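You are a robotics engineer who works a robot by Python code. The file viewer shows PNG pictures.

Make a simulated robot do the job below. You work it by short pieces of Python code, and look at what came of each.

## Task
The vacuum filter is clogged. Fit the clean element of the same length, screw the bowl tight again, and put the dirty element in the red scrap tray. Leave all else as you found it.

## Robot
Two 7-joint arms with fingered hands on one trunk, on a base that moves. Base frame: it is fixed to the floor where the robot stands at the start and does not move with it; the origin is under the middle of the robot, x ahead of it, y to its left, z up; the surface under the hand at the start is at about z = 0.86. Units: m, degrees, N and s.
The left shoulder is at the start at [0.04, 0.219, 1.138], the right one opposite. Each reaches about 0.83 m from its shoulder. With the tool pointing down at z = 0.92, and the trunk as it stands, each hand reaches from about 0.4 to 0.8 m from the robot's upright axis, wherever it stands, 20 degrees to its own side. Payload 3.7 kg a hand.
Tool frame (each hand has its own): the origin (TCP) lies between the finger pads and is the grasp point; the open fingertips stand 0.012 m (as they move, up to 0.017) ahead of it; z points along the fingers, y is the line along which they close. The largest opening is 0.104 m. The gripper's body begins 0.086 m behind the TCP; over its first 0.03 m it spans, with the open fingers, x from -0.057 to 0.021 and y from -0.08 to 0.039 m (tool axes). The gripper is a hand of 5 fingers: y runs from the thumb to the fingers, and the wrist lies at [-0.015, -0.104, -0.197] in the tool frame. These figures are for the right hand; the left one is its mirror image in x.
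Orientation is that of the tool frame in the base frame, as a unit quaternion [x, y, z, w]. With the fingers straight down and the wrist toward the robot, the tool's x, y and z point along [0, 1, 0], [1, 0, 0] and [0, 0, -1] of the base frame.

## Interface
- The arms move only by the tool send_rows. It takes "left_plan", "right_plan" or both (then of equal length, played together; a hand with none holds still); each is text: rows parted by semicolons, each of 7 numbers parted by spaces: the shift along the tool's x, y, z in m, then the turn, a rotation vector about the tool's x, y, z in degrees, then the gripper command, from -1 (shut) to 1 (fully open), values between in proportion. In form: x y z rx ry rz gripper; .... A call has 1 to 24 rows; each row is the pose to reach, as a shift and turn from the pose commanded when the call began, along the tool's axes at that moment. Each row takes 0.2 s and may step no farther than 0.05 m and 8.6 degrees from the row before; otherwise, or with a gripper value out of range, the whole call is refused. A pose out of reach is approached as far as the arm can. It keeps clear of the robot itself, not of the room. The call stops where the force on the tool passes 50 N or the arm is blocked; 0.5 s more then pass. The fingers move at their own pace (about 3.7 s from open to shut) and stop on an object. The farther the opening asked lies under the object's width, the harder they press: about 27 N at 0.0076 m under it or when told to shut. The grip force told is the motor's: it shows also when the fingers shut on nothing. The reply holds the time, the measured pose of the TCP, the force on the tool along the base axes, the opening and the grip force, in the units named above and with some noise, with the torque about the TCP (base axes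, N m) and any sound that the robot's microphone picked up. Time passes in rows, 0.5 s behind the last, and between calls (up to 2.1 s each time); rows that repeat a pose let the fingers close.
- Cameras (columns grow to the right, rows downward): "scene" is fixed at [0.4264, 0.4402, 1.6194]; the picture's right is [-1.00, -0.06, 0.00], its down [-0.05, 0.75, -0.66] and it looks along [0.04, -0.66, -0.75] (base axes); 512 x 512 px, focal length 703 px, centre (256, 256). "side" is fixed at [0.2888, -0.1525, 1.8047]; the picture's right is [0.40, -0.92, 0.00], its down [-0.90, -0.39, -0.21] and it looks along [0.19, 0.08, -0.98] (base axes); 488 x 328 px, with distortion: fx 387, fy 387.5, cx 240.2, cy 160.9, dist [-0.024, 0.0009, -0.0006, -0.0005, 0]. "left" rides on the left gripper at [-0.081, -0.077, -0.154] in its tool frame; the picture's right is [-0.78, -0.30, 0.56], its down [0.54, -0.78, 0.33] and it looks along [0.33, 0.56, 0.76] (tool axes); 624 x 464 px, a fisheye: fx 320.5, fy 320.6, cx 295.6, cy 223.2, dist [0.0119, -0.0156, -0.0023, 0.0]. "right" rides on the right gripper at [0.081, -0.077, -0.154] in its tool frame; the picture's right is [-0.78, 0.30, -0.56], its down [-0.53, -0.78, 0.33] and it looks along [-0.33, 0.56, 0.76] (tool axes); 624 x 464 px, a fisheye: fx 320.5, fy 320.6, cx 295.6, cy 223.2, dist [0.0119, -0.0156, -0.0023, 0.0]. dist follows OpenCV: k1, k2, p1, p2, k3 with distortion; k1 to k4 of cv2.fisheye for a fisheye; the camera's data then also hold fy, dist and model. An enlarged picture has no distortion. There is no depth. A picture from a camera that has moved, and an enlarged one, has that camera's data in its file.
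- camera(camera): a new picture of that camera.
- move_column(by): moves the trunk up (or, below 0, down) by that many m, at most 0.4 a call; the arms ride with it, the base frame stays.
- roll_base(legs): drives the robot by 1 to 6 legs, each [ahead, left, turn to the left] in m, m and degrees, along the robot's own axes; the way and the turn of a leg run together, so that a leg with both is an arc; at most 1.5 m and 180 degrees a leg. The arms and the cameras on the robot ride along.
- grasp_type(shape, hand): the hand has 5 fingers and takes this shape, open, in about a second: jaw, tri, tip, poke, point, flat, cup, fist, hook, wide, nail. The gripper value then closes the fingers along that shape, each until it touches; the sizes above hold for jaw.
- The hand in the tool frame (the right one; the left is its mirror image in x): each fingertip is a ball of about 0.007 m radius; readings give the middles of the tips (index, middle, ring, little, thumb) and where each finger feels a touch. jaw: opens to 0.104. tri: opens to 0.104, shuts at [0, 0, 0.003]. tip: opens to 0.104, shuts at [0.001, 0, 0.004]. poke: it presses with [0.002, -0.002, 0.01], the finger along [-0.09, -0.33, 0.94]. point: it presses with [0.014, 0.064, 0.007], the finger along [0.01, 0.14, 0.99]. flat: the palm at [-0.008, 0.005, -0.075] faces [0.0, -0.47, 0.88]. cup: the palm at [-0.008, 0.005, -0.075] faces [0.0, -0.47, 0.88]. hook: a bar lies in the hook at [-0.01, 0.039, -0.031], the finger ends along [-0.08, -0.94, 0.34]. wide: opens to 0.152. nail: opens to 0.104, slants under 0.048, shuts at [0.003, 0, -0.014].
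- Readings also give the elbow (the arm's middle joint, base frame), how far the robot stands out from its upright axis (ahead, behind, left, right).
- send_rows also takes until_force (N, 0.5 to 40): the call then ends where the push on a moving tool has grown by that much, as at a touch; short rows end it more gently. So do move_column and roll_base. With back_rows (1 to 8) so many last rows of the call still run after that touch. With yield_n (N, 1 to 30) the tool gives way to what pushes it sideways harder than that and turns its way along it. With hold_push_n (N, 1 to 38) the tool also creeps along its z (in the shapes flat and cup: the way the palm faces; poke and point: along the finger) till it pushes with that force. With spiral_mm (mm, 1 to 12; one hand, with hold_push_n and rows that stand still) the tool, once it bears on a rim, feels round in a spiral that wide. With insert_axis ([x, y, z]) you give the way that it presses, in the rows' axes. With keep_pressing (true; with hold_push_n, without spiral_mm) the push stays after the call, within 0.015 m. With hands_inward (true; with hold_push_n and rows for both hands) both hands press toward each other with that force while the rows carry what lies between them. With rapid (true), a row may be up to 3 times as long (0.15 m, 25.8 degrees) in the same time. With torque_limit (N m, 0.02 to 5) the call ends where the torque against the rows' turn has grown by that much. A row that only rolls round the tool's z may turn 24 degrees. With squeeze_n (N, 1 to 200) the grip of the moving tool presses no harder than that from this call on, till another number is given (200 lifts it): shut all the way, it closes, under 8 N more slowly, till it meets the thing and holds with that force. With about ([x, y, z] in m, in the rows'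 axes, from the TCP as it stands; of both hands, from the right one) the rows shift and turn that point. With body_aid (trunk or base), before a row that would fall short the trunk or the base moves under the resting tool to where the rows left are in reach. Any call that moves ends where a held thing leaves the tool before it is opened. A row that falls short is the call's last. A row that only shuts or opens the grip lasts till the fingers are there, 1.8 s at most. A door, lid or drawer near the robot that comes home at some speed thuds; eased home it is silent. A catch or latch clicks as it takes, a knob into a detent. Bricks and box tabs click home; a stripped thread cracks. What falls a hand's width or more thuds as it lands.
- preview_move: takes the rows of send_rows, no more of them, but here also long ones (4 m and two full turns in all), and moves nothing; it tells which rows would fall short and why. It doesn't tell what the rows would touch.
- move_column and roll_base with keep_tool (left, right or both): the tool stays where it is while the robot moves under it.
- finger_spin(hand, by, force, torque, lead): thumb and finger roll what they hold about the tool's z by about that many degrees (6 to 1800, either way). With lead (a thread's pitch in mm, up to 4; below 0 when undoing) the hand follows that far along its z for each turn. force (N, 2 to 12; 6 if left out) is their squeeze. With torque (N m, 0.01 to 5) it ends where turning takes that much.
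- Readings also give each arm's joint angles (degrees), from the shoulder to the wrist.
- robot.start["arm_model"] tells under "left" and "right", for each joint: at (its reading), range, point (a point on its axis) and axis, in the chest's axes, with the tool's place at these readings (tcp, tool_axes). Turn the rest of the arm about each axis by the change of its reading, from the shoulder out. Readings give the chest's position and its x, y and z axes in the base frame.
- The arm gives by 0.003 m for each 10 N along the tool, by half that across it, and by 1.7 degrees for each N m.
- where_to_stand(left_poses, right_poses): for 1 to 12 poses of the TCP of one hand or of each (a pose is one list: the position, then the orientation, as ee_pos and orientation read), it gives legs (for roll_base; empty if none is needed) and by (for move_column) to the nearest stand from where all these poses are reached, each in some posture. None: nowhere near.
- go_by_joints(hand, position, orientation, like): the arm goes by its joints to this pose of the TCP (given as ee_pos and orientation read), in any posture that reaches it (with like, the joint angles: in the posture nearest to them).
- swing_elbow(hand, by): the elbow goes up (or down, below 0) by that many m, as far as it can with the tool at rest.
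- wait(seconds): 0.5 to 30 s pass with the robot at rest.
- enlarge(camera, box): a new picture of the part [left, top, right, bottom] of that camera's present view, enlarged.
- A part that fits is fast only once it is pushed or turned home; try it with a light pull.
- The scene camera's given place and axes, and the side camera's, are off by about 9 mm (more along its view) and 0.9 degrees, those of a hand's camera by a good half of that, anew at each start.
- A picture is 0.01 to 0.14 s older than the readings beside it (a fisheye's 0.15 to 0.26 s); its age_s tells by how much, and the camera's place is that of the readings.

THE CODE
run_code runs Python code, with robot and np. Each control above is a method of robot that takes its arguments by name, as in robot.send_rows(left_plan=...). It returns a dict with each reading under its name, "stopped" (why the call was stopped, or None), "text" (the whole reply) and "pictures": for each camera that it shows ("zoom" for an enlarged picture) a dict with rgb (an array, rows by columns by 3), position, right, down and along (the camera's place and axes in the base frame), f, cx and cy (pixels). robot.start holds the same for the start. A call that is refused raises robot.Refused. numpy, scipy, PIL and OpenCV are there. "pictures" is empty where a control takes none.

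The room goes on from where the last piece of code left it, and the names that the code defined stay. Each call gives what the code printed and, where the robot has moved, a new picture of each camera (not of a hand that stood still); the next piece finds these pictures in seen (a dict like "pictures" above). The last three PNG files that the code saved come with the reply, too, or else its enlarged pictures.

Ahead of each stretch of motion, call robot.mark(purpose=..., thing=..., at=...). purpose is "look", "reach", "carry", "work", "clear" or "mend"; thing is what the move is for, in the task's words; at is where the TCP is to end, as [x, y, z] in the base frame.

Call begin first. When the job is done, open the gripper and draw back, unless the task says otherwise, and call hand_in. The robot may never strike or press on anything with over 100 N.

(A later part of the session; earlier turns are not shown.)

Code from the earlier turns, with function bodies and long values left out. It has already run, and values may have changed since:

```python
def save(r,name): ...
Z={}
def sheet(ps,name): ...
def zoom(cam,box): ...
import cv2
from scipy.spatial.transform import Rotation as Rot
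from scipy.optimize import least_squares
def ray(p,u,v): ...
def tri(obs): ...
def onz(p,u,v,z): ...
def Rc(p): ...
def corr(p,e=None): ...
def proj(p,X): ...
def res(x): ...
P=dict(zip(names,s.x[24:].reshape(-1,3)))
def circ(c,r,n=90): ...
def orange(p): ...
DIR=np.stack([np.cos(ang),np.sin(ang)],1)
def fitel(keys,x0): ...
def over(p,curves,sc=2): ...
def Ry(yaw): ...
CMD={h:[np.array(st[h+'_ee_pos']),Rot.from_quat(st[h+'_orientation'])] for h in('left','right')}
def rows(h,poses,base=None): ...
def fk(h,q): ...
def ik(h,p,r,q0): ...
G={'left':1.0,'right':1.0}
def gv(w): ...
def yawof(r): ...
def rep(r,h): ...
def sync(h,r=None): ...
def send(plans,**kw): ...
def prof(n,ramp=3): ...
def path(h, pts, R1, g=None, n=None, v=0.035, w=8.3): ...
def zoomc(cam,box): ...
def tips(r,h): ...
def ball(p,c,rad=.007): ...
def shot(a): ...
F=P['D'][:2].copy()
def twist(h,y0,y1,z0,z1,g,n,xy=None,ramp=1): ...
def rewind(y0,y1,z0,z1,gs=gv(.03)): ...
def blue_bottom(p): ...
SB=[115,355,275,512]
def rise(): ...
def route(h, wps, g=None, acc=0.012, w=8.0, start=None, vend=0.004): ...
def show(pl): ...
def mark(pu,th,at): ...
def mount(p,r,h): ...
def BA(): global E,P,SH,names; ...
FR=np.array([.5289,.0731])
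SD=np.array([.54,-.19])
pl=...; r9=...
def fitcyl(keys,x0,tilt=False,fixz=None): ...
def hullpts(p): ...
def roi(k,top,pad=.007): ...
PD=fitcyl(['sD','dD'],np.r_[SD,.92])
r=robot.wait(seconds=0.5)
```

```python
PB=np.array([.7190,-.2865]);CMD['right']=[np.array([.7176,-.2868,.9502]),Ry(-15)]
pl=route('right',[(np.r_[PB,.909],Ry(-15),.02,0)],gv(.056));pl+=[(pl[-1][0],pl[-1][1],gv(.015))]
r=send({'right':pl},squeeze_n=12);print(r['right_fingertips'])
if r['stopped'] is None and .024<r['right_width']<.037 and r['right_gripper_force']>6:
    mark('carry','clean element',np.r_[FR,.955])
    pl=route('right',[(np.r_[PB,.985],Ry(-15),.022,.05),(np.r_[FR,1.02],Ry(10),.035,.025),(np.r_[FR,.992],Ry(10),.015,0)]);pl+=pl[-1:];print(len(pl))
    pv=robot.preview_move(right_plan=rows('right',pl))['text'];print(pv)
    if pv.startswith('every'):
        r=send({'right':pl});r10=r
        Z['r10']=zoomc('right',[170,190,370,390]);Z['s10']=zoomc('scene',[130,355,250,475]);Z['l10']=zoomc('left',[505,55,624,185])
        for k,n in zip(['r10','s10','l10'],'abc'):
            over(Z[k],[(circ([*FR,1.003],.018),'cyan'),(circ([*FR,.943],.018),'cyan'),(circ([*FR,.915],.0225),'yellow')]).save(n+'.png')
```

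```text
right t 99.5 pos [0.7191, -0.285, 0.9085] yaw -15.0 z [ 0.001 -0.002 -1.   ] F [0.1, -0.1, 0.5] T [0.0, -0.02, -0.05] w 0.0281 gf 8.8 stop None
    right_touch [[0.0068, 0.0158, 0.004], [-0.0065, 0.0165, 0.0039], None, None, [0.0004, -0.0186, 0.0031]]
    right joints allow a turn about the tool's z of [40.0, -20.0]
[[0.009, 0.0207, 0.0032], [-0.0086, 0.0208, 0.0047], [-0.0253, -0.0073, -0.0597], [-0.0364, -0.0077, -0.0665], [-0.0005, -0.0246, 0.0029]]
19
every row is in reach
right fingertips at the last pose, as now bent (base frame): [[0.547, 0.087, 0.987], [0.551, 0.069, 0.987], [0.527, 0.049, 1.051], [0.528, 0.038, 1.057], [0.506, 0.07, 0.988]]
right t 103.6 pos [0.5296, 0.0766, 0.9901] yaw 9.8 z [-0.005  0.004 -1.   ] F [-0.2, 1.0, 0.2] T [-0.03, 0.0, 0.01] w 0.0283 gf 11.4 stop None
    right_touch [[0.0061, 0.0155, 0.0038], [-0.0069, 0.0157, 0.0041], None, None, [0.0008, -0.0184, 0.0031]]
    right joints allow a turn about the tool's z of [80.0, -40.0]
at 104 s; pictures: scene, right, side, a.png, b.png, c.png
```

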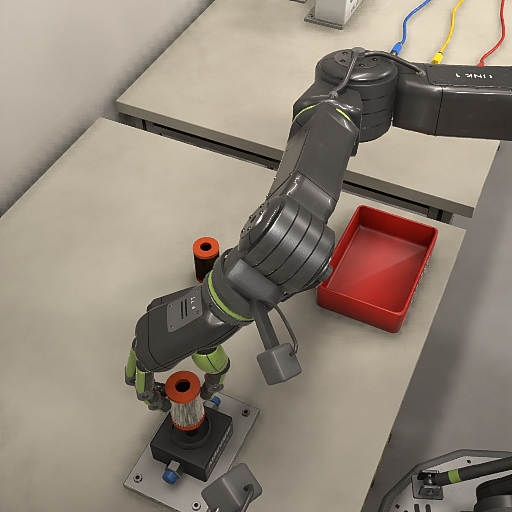

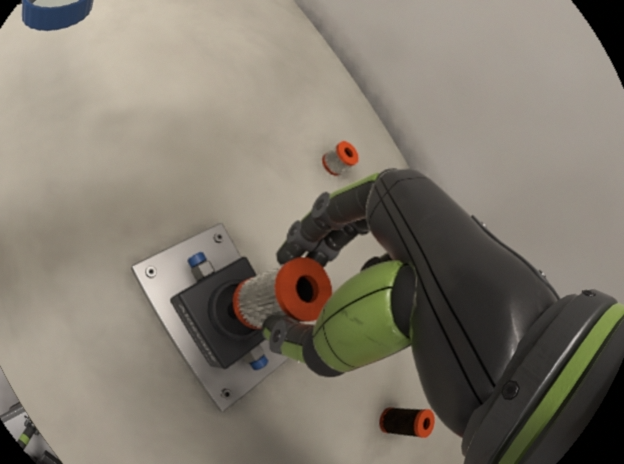

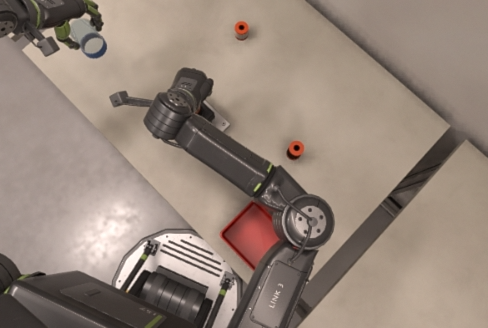

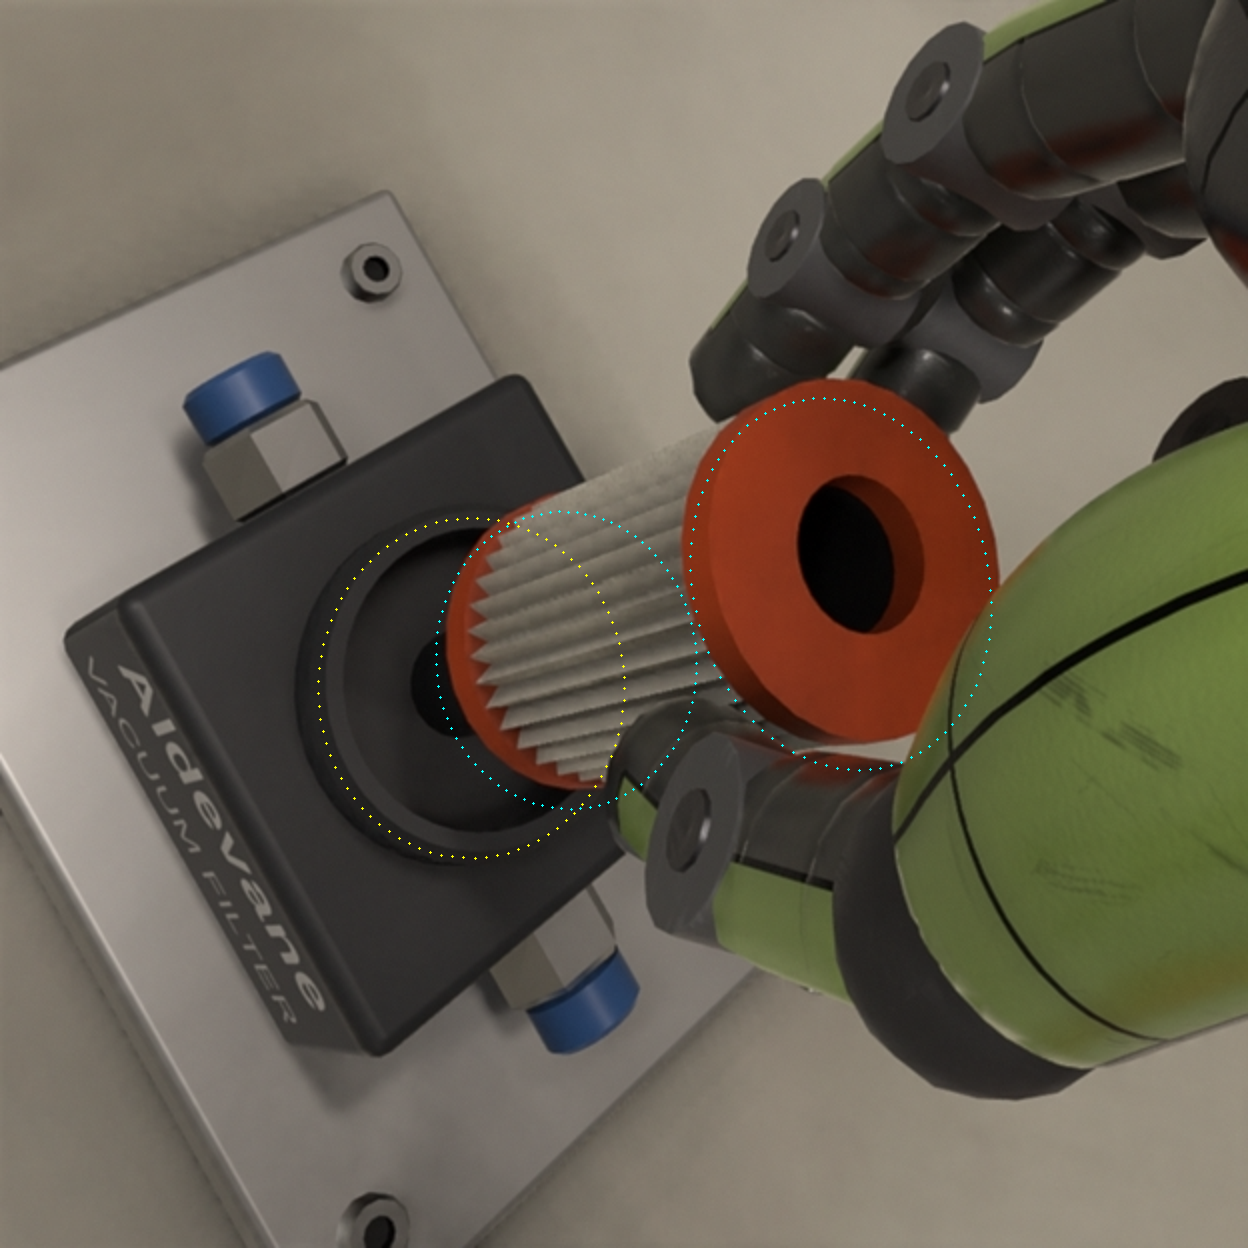

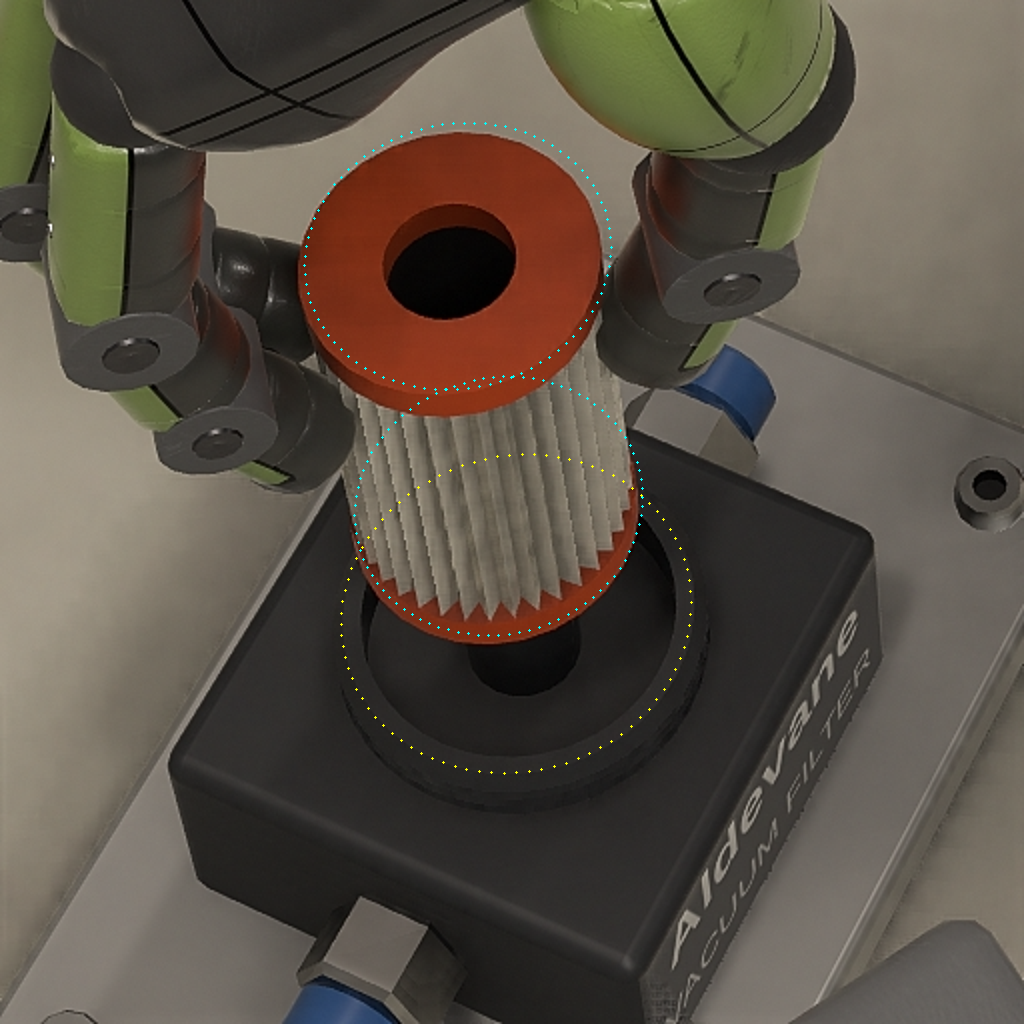

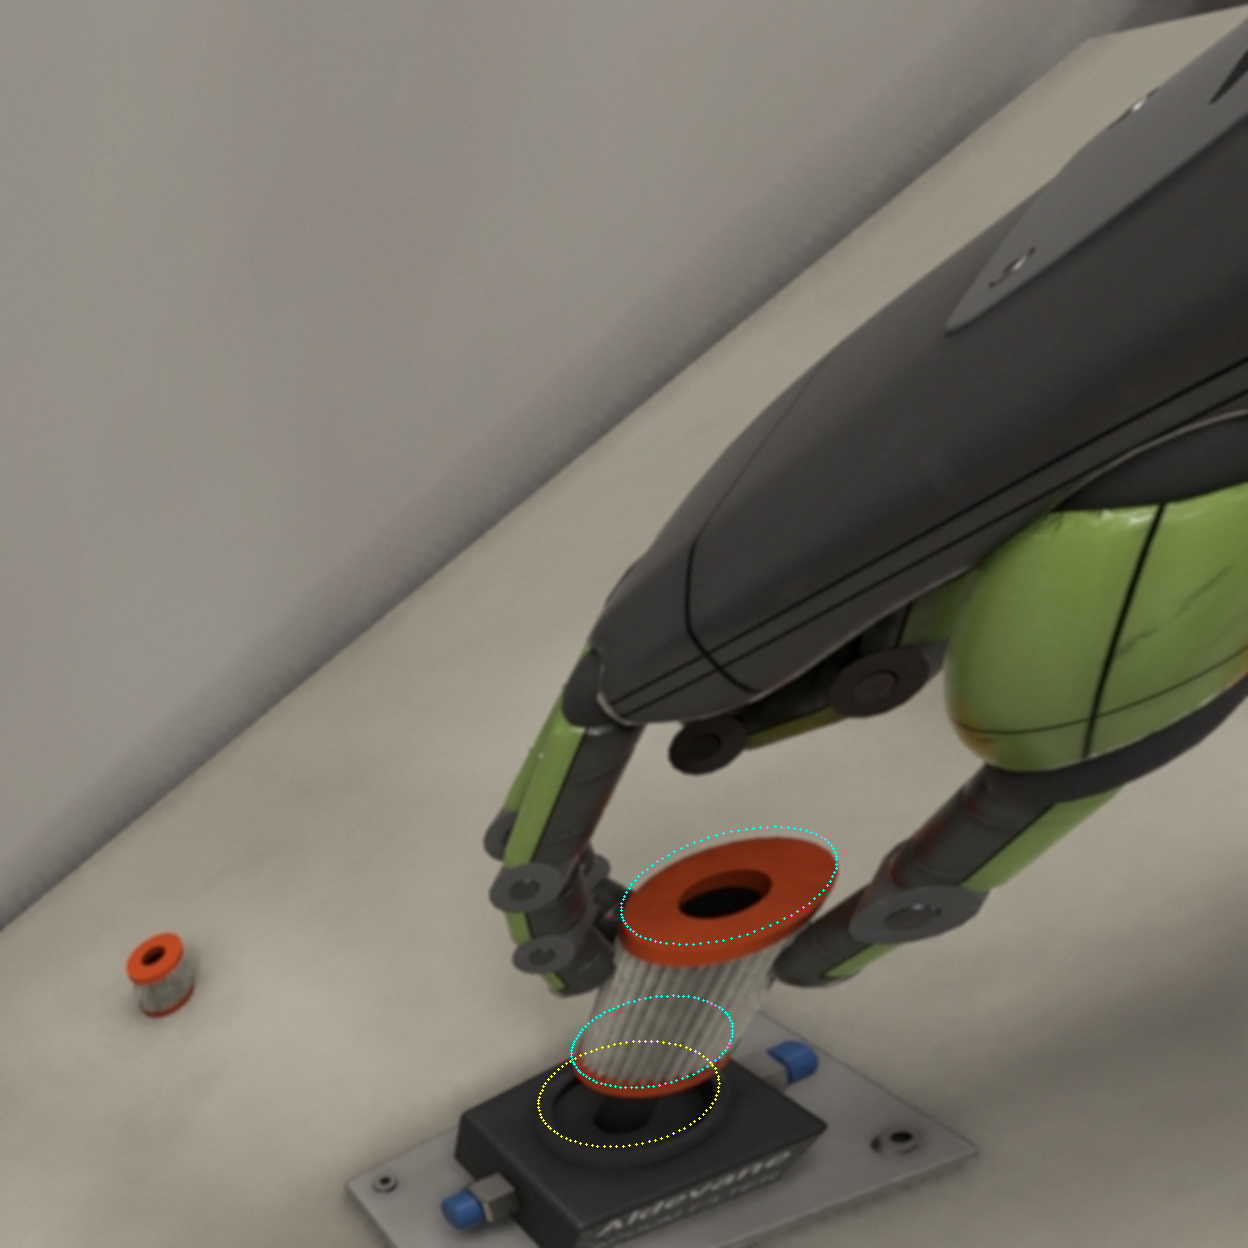

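```python
q=corr(Z['r10']);d=np.array([[376,269],[379,1233]])/2-proj(q,np.array([P['s4'],P['s1']]));print(d)
Z['r10c']=dict(Z['r10']);Z['r10c']['cx']+=d.mean(0)[0];Z['r10c']['cy']+=d.mean(0)[1]
def fitcyl(keys,x0,tilt=False,fixz=None,R=.0177):
    S=[(corr(Z[k]),(hullpts(Z[k])@DIR.T).max(0)+.5) for k in keys]
    def r(x):
        X=np.r_[circ([0,0,0],R),circ([0,0,-.06],R)]
        if tilt: X=Rot.from_rotvec([x[3],x[4],0]).apply(X)
        X=X+x[:3]
        return np.concatenate([(proj(q,X)@DIR.T).max(0)-h for q,h in S]+([[(x[2]-fixz)*1e5]] if fixz else []))
    s=least_squares(r,np.r_[x0,0,0] if tilt else x0,x_scale=.001,loss='soft_l1');x=s.x
    return x,(x[:3]+Rot.from_rotvec([x[3],x[4],0]).apply([0,0,-.06]) if tilt else None),np.std(s.fun)
top=np.r_[FR,1.002]
for k in('r10c','s10'): roi(k,top,.004)
for ks in(['r10c'],['s10'],['r10c','s10']): print(ks,fitcyl(ks,top,True),fitcyl(ks,top,True,fixz=1.002))
print(P['D'])
```

```text
[[ 4.0614 -2.4946]
 [ 3.1531 -6.493 ]]
['r10c'] (array([ 0.5303,  0.074 ,  1.0033, -0.0014,  0.0126]), array([0.5296, 0.0739, 0.9433]), np.float64(2.781619155150569)) (array([0.5315, 0.0731, 1.002 , 0.0078, 0.0266]), array([0.5299, 0.0736, 0.942 ]), np.float64(2.8581207537611903))
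['s10'] (array([0.5297, 0.0746, 1.0041, 0.0118, 0.0134]), array([0.5289, 0.0753, 0.9441]), np.float64(0.37784434843724396)) (array([0.53  , 0.0733, 1.002 , 0.0179, 0.0153]), array([0.5291, 0.0744, 0.942 ]), np.float64(0.3759787409768785))
['r10c', 's10'] (array([ 0.5297,  0.0745,  1.0038, -0.0004,  0.0077]), array([0.5293, 0.0745, 0.9438]), np.float64(2.227677684582561)) (array([0.5303, 0.0736, 1.002 , 0.0037, 0.0108]), array([0.5297, 0.0738, 0.942 ]), np.float64(2.3864041491554677))
[0.5287 0.0732 0.9661]
at 104 s; pictures: none, as the robot has not moved
```

```python
FI=FR+[-.0006,-.001]
mark('work','clean element (onto the spigot)',np.r_[FI,.954])
pl=[(np.r_[FI,z],Ry(10),G['right']) for z in list(np.arange(.988,.9595,-.004))+[.958,.956,.9545,.953,.9515,.950,.9485]]
r=send({'right':pl},until_force=5)
Z['s11']=zoomc('scene',SB);Z['r11']=zoomc('right',[200,180,400,380])
sheet([Z['s5'],Z['s11']],'a.png');sheet([Z['r7'],Z['r11']],'b.png')
```

```text
right t 107.0 pos [0.5279, 0.0739, 0.9536] yaw 9.8 z [-0.     0.006 -1.   ] F [0.1, 0.3, 2.2] T [-0.01, 0.0, -0.01] w 0.0273 gf 12.5 stop stopped in row 14 (right hand): the force on the tool changed by as much as was asked; the commanded pose now lies on the row's line, as far along as the tool got
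    right_touch [[0.0065, 0.0152, 0.0037], [-0.0064, 0.0158, 0.0036], None, None, [0.0013, -0.0176, 0.0033]]
    right joints allow a turn about the tool's z of [80.0, -50.0]
    stopped in row 14 (right hand) the force on the tool changed by as much as was asked; the commanded pose now lies on the row's line, as far along as the tool got
at 107 s; pictures: scene, right, side, a.png, b.png
```

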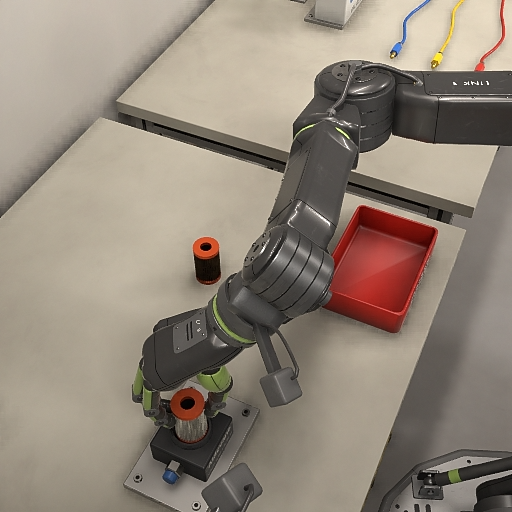

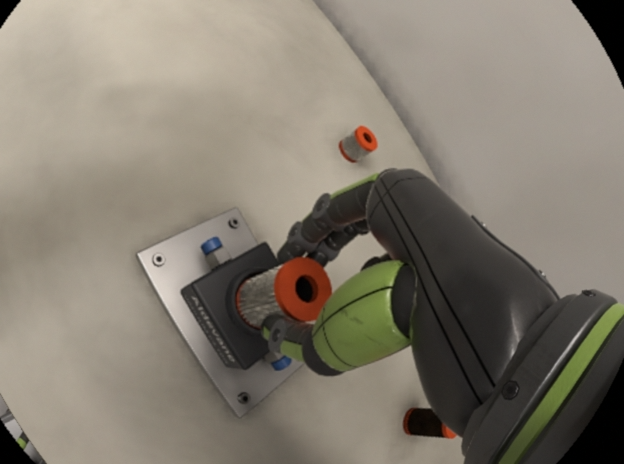

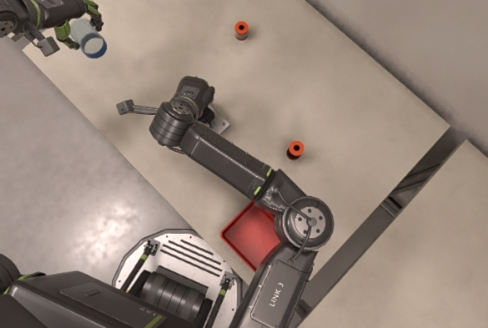

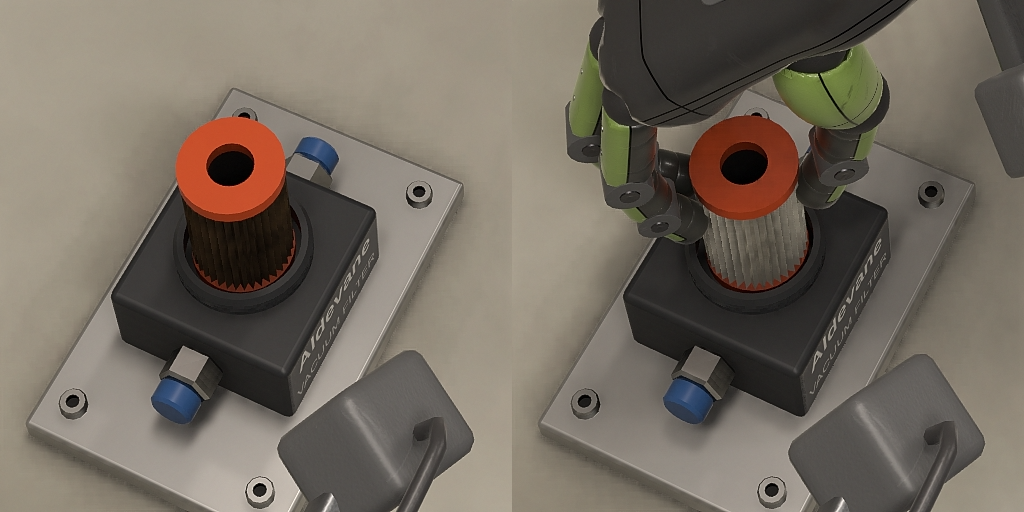

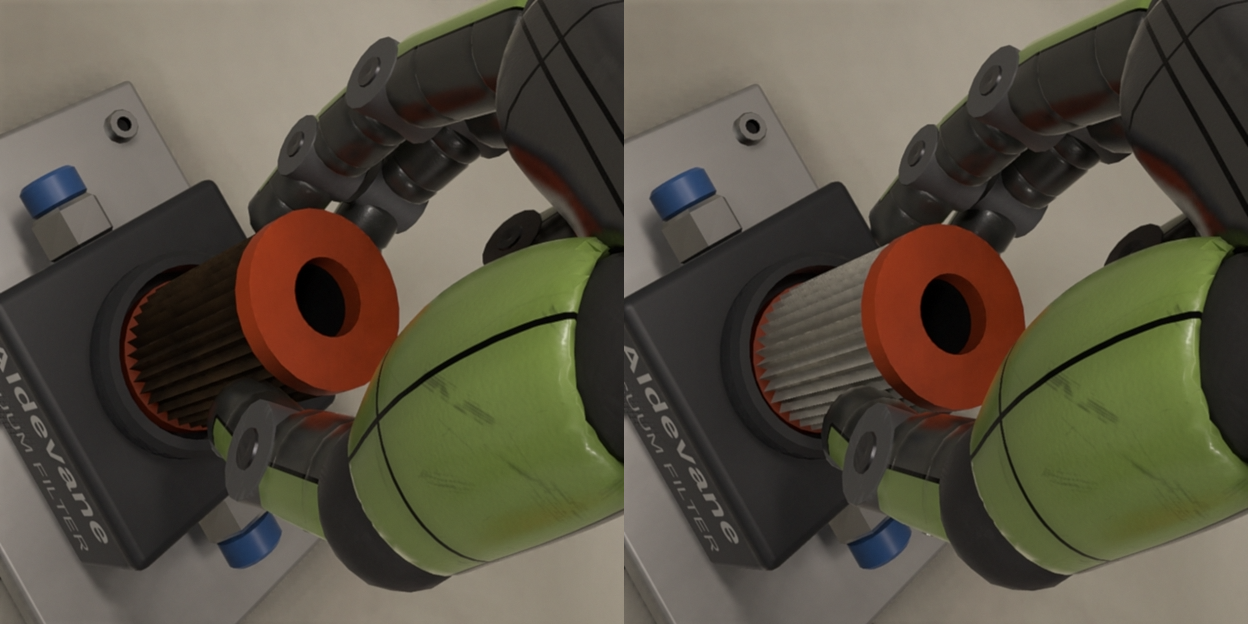

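```python
PDxy=PD[0][:2].copy()
mark('clear','clean element',np.r_[PDxy,.965])
p0=CMD['right'][0].copy();R_=CMD['right'][1]
r=send({'right':[(p0,R_,gv(.06))]});sync('right');CMD['right'][0]=(CMD['right'][0]+p0)/2;CMD['right'][1]=Rot.from_rotvec([.002,0,0])*Ry(10)
pl=route('right',[(np.r_[FR,1.015],Ry(10),.022,.025),(np.r_[PDxy,.965],Ry(22),.035,0)])
pv=robot.preview_move(right_plan=rows('right',pl))['text'];print(pv)
if pv.startswith('every'):
    r=send({'right':pl});r12=r
    Z['s12']=zoomc('scene',SB);sheet([Z['s5'],Z['s12']],'a.png')
    for k in('s5','s12'): roi(k,P['D'],.004);print(fitcyl([k],P['D'],fixz=.9661))
    mark('carry','filter bowl (back on)',np.r_[F,.971])
    pl=route('left',[(np.r_[F,1.056],Ry(78),.035,.015),(np.r_[F,1.035],Ry(85),.012,0)]);pl+=pl[-1:];show(pl)
    pv=robot.preview_move(left_plan=rows('left',pl))['text'];print(pv)
    if pv.startswith('every') and r['stopped'] is None:
        r=send({'left':pl});r13=r
        Z['l13']=zoomc('left',[240,195,450,405]);Z['s13']=zoomc('scene',[125,350,255,480])
        for k,n in zip(['l13','s13'],'bc'): over(Z[k],[(circ([*F,1.035-.0585],.028),'cyan'),(circ(P['D'],.018),'yellow')]).save(n+'.png')
```

```text
right t 108.5 pos [0.5291, 0.0742, 0.9526] yaw 9.8 z [-0.002  0.004 -1.   ] F [0.8, -0.1, -0.8] T [0.06, 0.0, 0.02] w 0.0613 gf 0.1 stop None
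    right_mean force [0.2, 0.46, 0.57]
    right joints allow a turn about the tool's z of [80.0, -50.0]
every row is in reach
right fingertips at the last pose, as now bent (base frame): [[0.571, -0.167, 0.962], [0.577, -0.183, 0.962], [0.543, -0.215, 1.022], [0.545, -0.226, 1.029], [0.505, -0.204, 0.963]]
right t 111.5 pos [0.54, -0.1901, 0.9671] yaw 21.9 z [ 0.002 -0.004 -1.   ] F [-0.1, -0.1, -0.1] T [-0.04, 0.02, 0.02] w 0.0613 gf 0.0 stop None
    right joints allow a turn about the tool's z of [180.0, -10.0]
(array([0.529 , 0.0717, 0.9661]), None, np.float64(1.948446289361978))
(array([0.5284, 0.0711, 0.9661]), None, np.float64(1.5949428073104805))
[0.559  0.3213 1.0502] -11.8
[0.5567 0.3027 1.0506] -5.1
[0.5542 0.282  1.0511] 2.4
[0.5517 0.2612 1.0516] 9.9
[0.5492 0.2405 1.0521] 17.4
[0.5467 0.2197 1.0526] 24.9
[0.5442 0.199  1.0531] 32.4
[0.5418 0.1782 1.0535] 39.9
[0.5393 0.1575 1.054 ] 47.4
[0.5368 0.1367 1.0545] 54.9
[0.5343 0.116  1.055 ] 62.4
[0.5318 0.0952 1.0555] 69.9
[0.5297 0.078  1.0532] 77.1
[0.5291 0.0731 1.0434] 82.2
[0.5291 0.073  1.035 ] 85.0
[0.5291 0.073  1.035 ] 85.0
every row is in reach
left fingertips at the last pose, as now bent (base frame): [[0.542, 0.102, 1.031], [0.523, 0.104, 1.03], [0.504, 0.072, 1.1], [0.492, 0.072, 1.105], [0.527, 0.042, 1.031]]
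left t 115.7 pos [0.5303, 0.0743, 1.0341] yaw 85.0 z [ 0.004  0.008 -1.   ] F [-0.1, 0.0, -0.4] T [-0.06, -0.04, 0.01] w 0.0411 gf 26.9 stop None
    left_touch [[-0.0076, 0.0248, 0.0031], [0.0092, 0.0258, 0.0035], None, None, [0.0004, -0.0278, 0.0032]]
    left joints allow a turn about the tool's z of [230.0, -40.0]
at 116 s; pictures: scene, right, left, side, a.png, b.png, c.png
```

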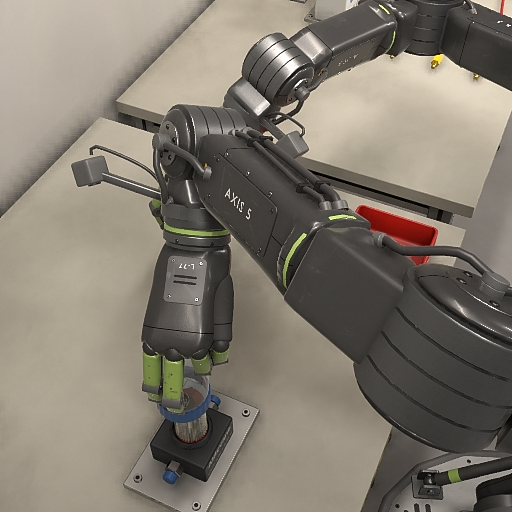

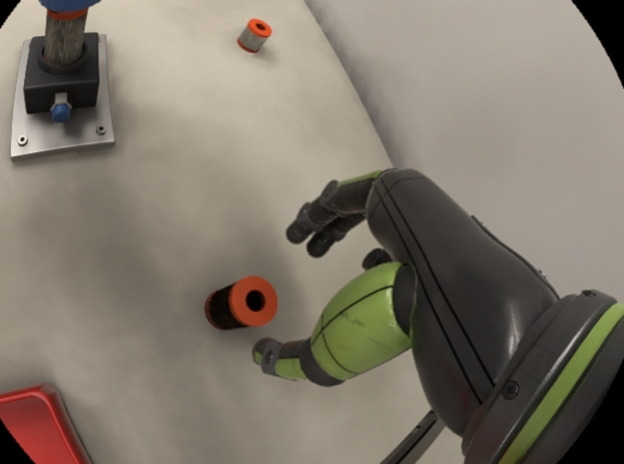

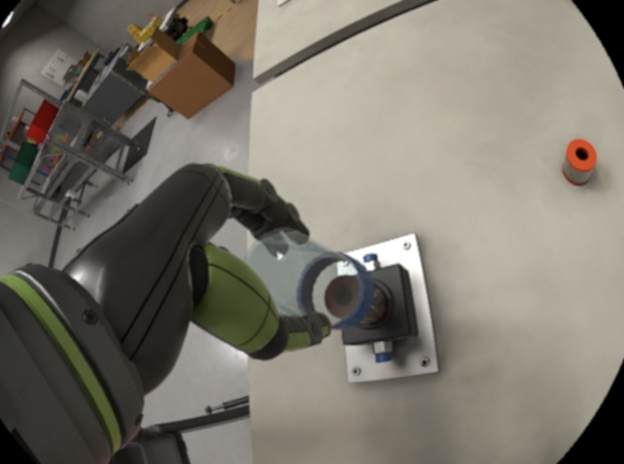

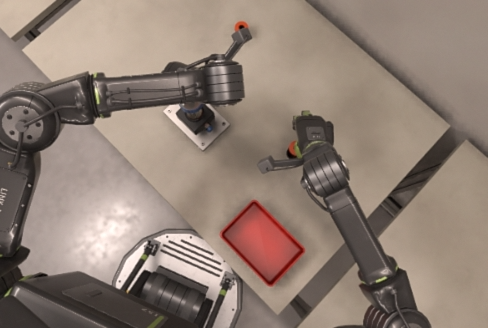

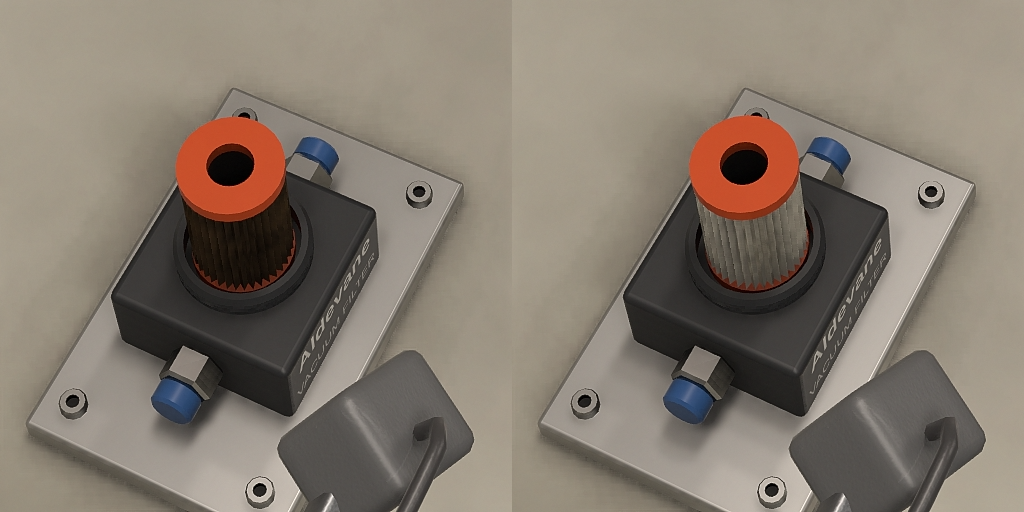

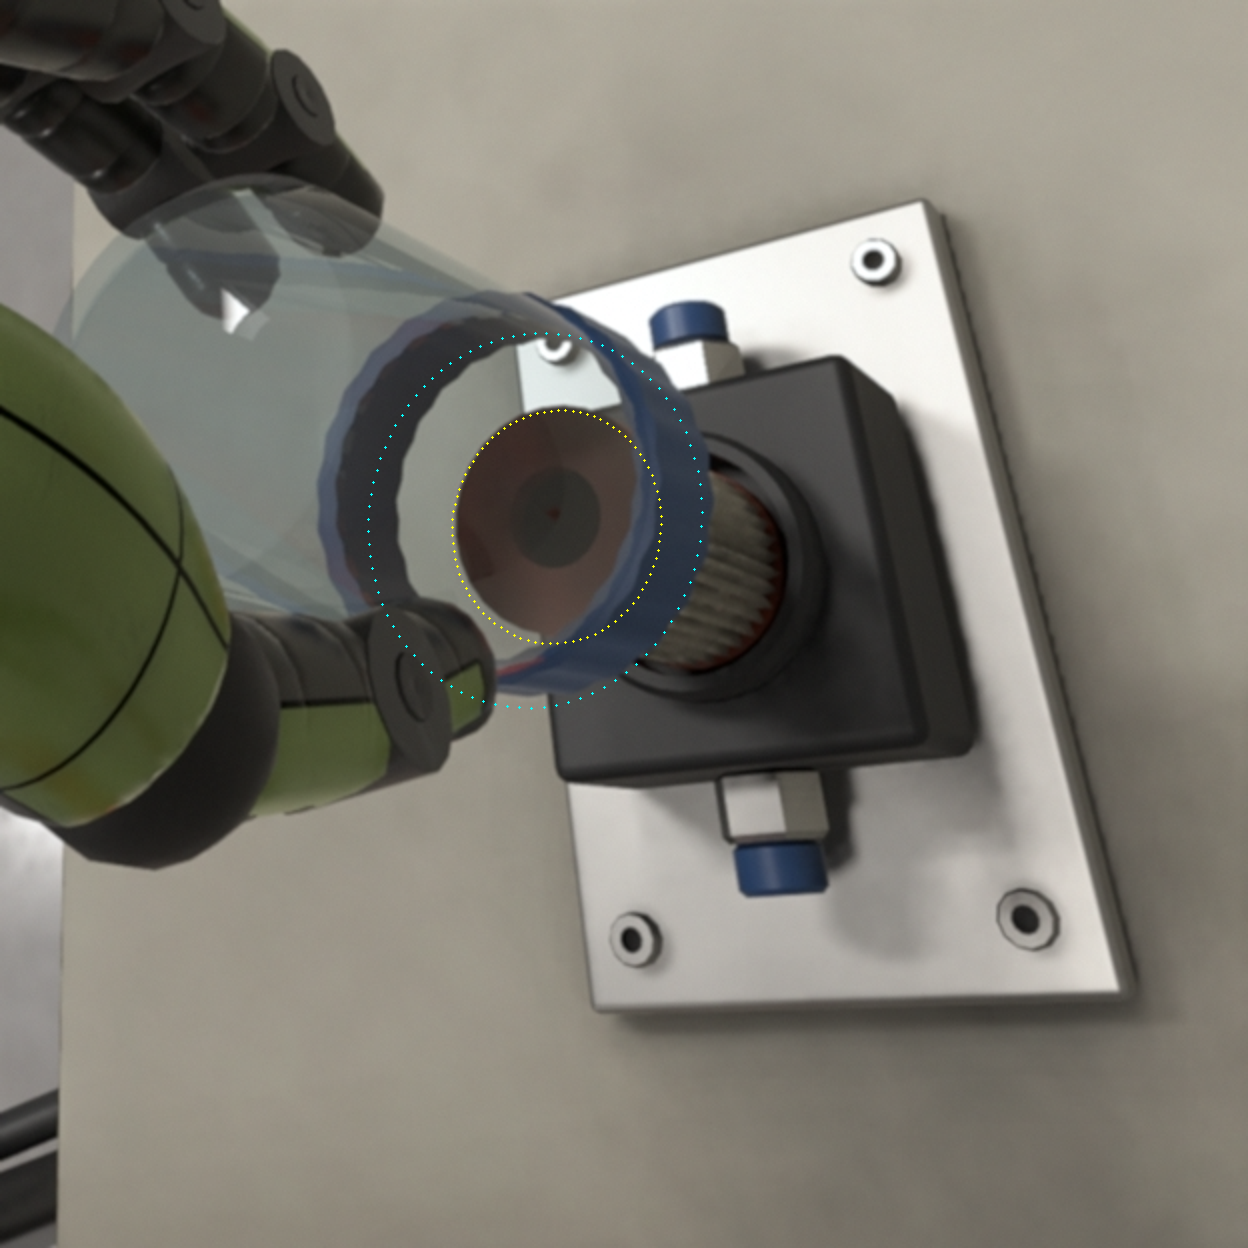

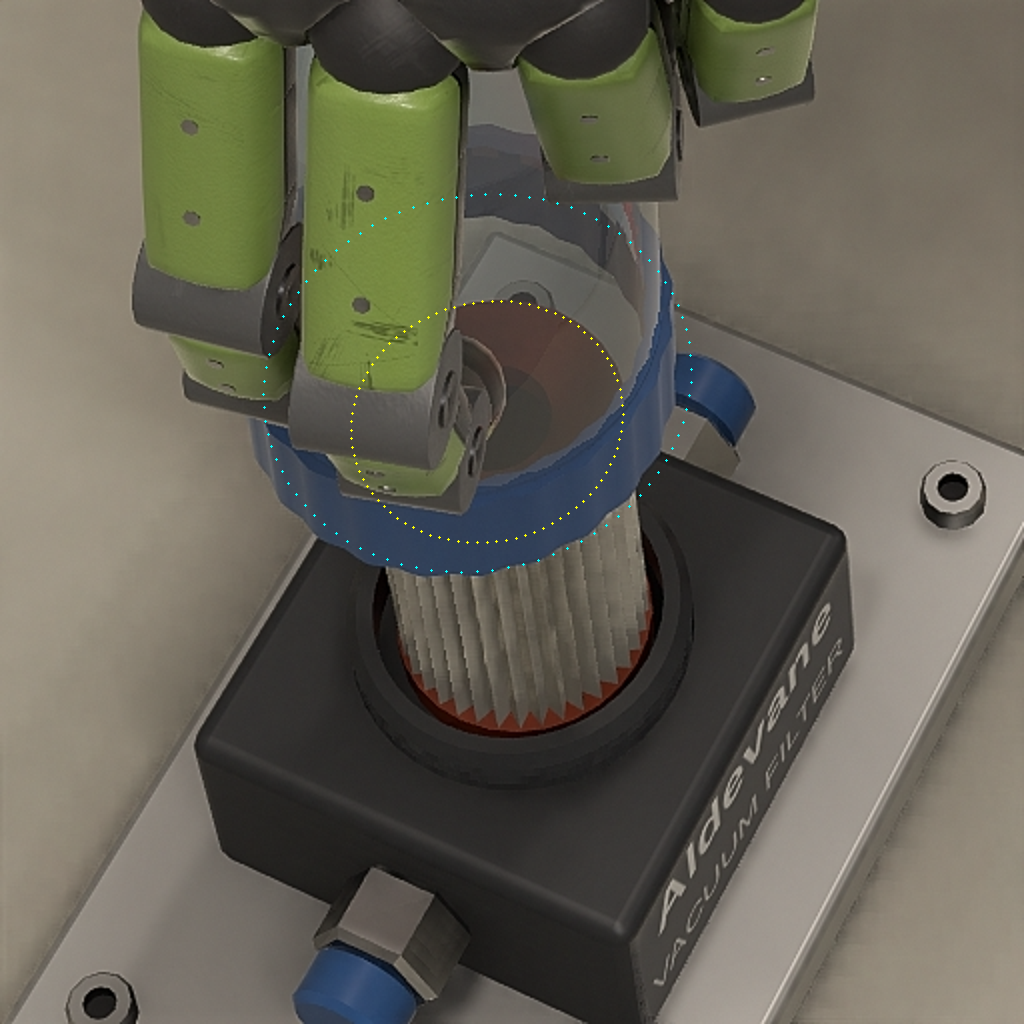

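```python
FB=F+[-.0012,-.0006]
pl=route('left',[(np.r_[FB,1.025],Ry(87),.008,.002),(np.r_[FB,.978],Ry(100),.012,0)]);pl+=pl[-1:]
r=send({'left':pl});r14=r
Z['l14']=zoomc('left',[270,215,420,365]);Z['s14']=zoomc('scene',[145,395,235,485]);Z['r14']=zoomc('right',[15,5,115,125])
for k,n in zip(['l14','s14','r14'],'abc'): over(Z[k],[(circ([*P['D'][:2],.978-.0585],.028),'cyan'),(circ([*P['D'][:2],.906],.024),'yellow'),(circ([*P['D'][:2],.978-.0405],.028),'magenta')]).save(n+'.png')
```

```text
left t 117.3 pos [0.5305, 0.072, 0.9767] yaw 99.9 z [ 0.001  0.006 -1.   ] F [-0.1, -0.7, -1.1] T [0.02, 0.0, 0.04] w 0.0411 gf 27.4 stop None
    left_touch [[-0.0082, 0.0244, 0.0034], [0.0085, 0.0256, 0.0044], None, None, [0.0, -0.0284, 0.0025]]
    left joints allow a turn about the tool's z of [260.0, -30.0]
at 117 s; pictures: scene, left, side, a.png, b.png, c.png
```

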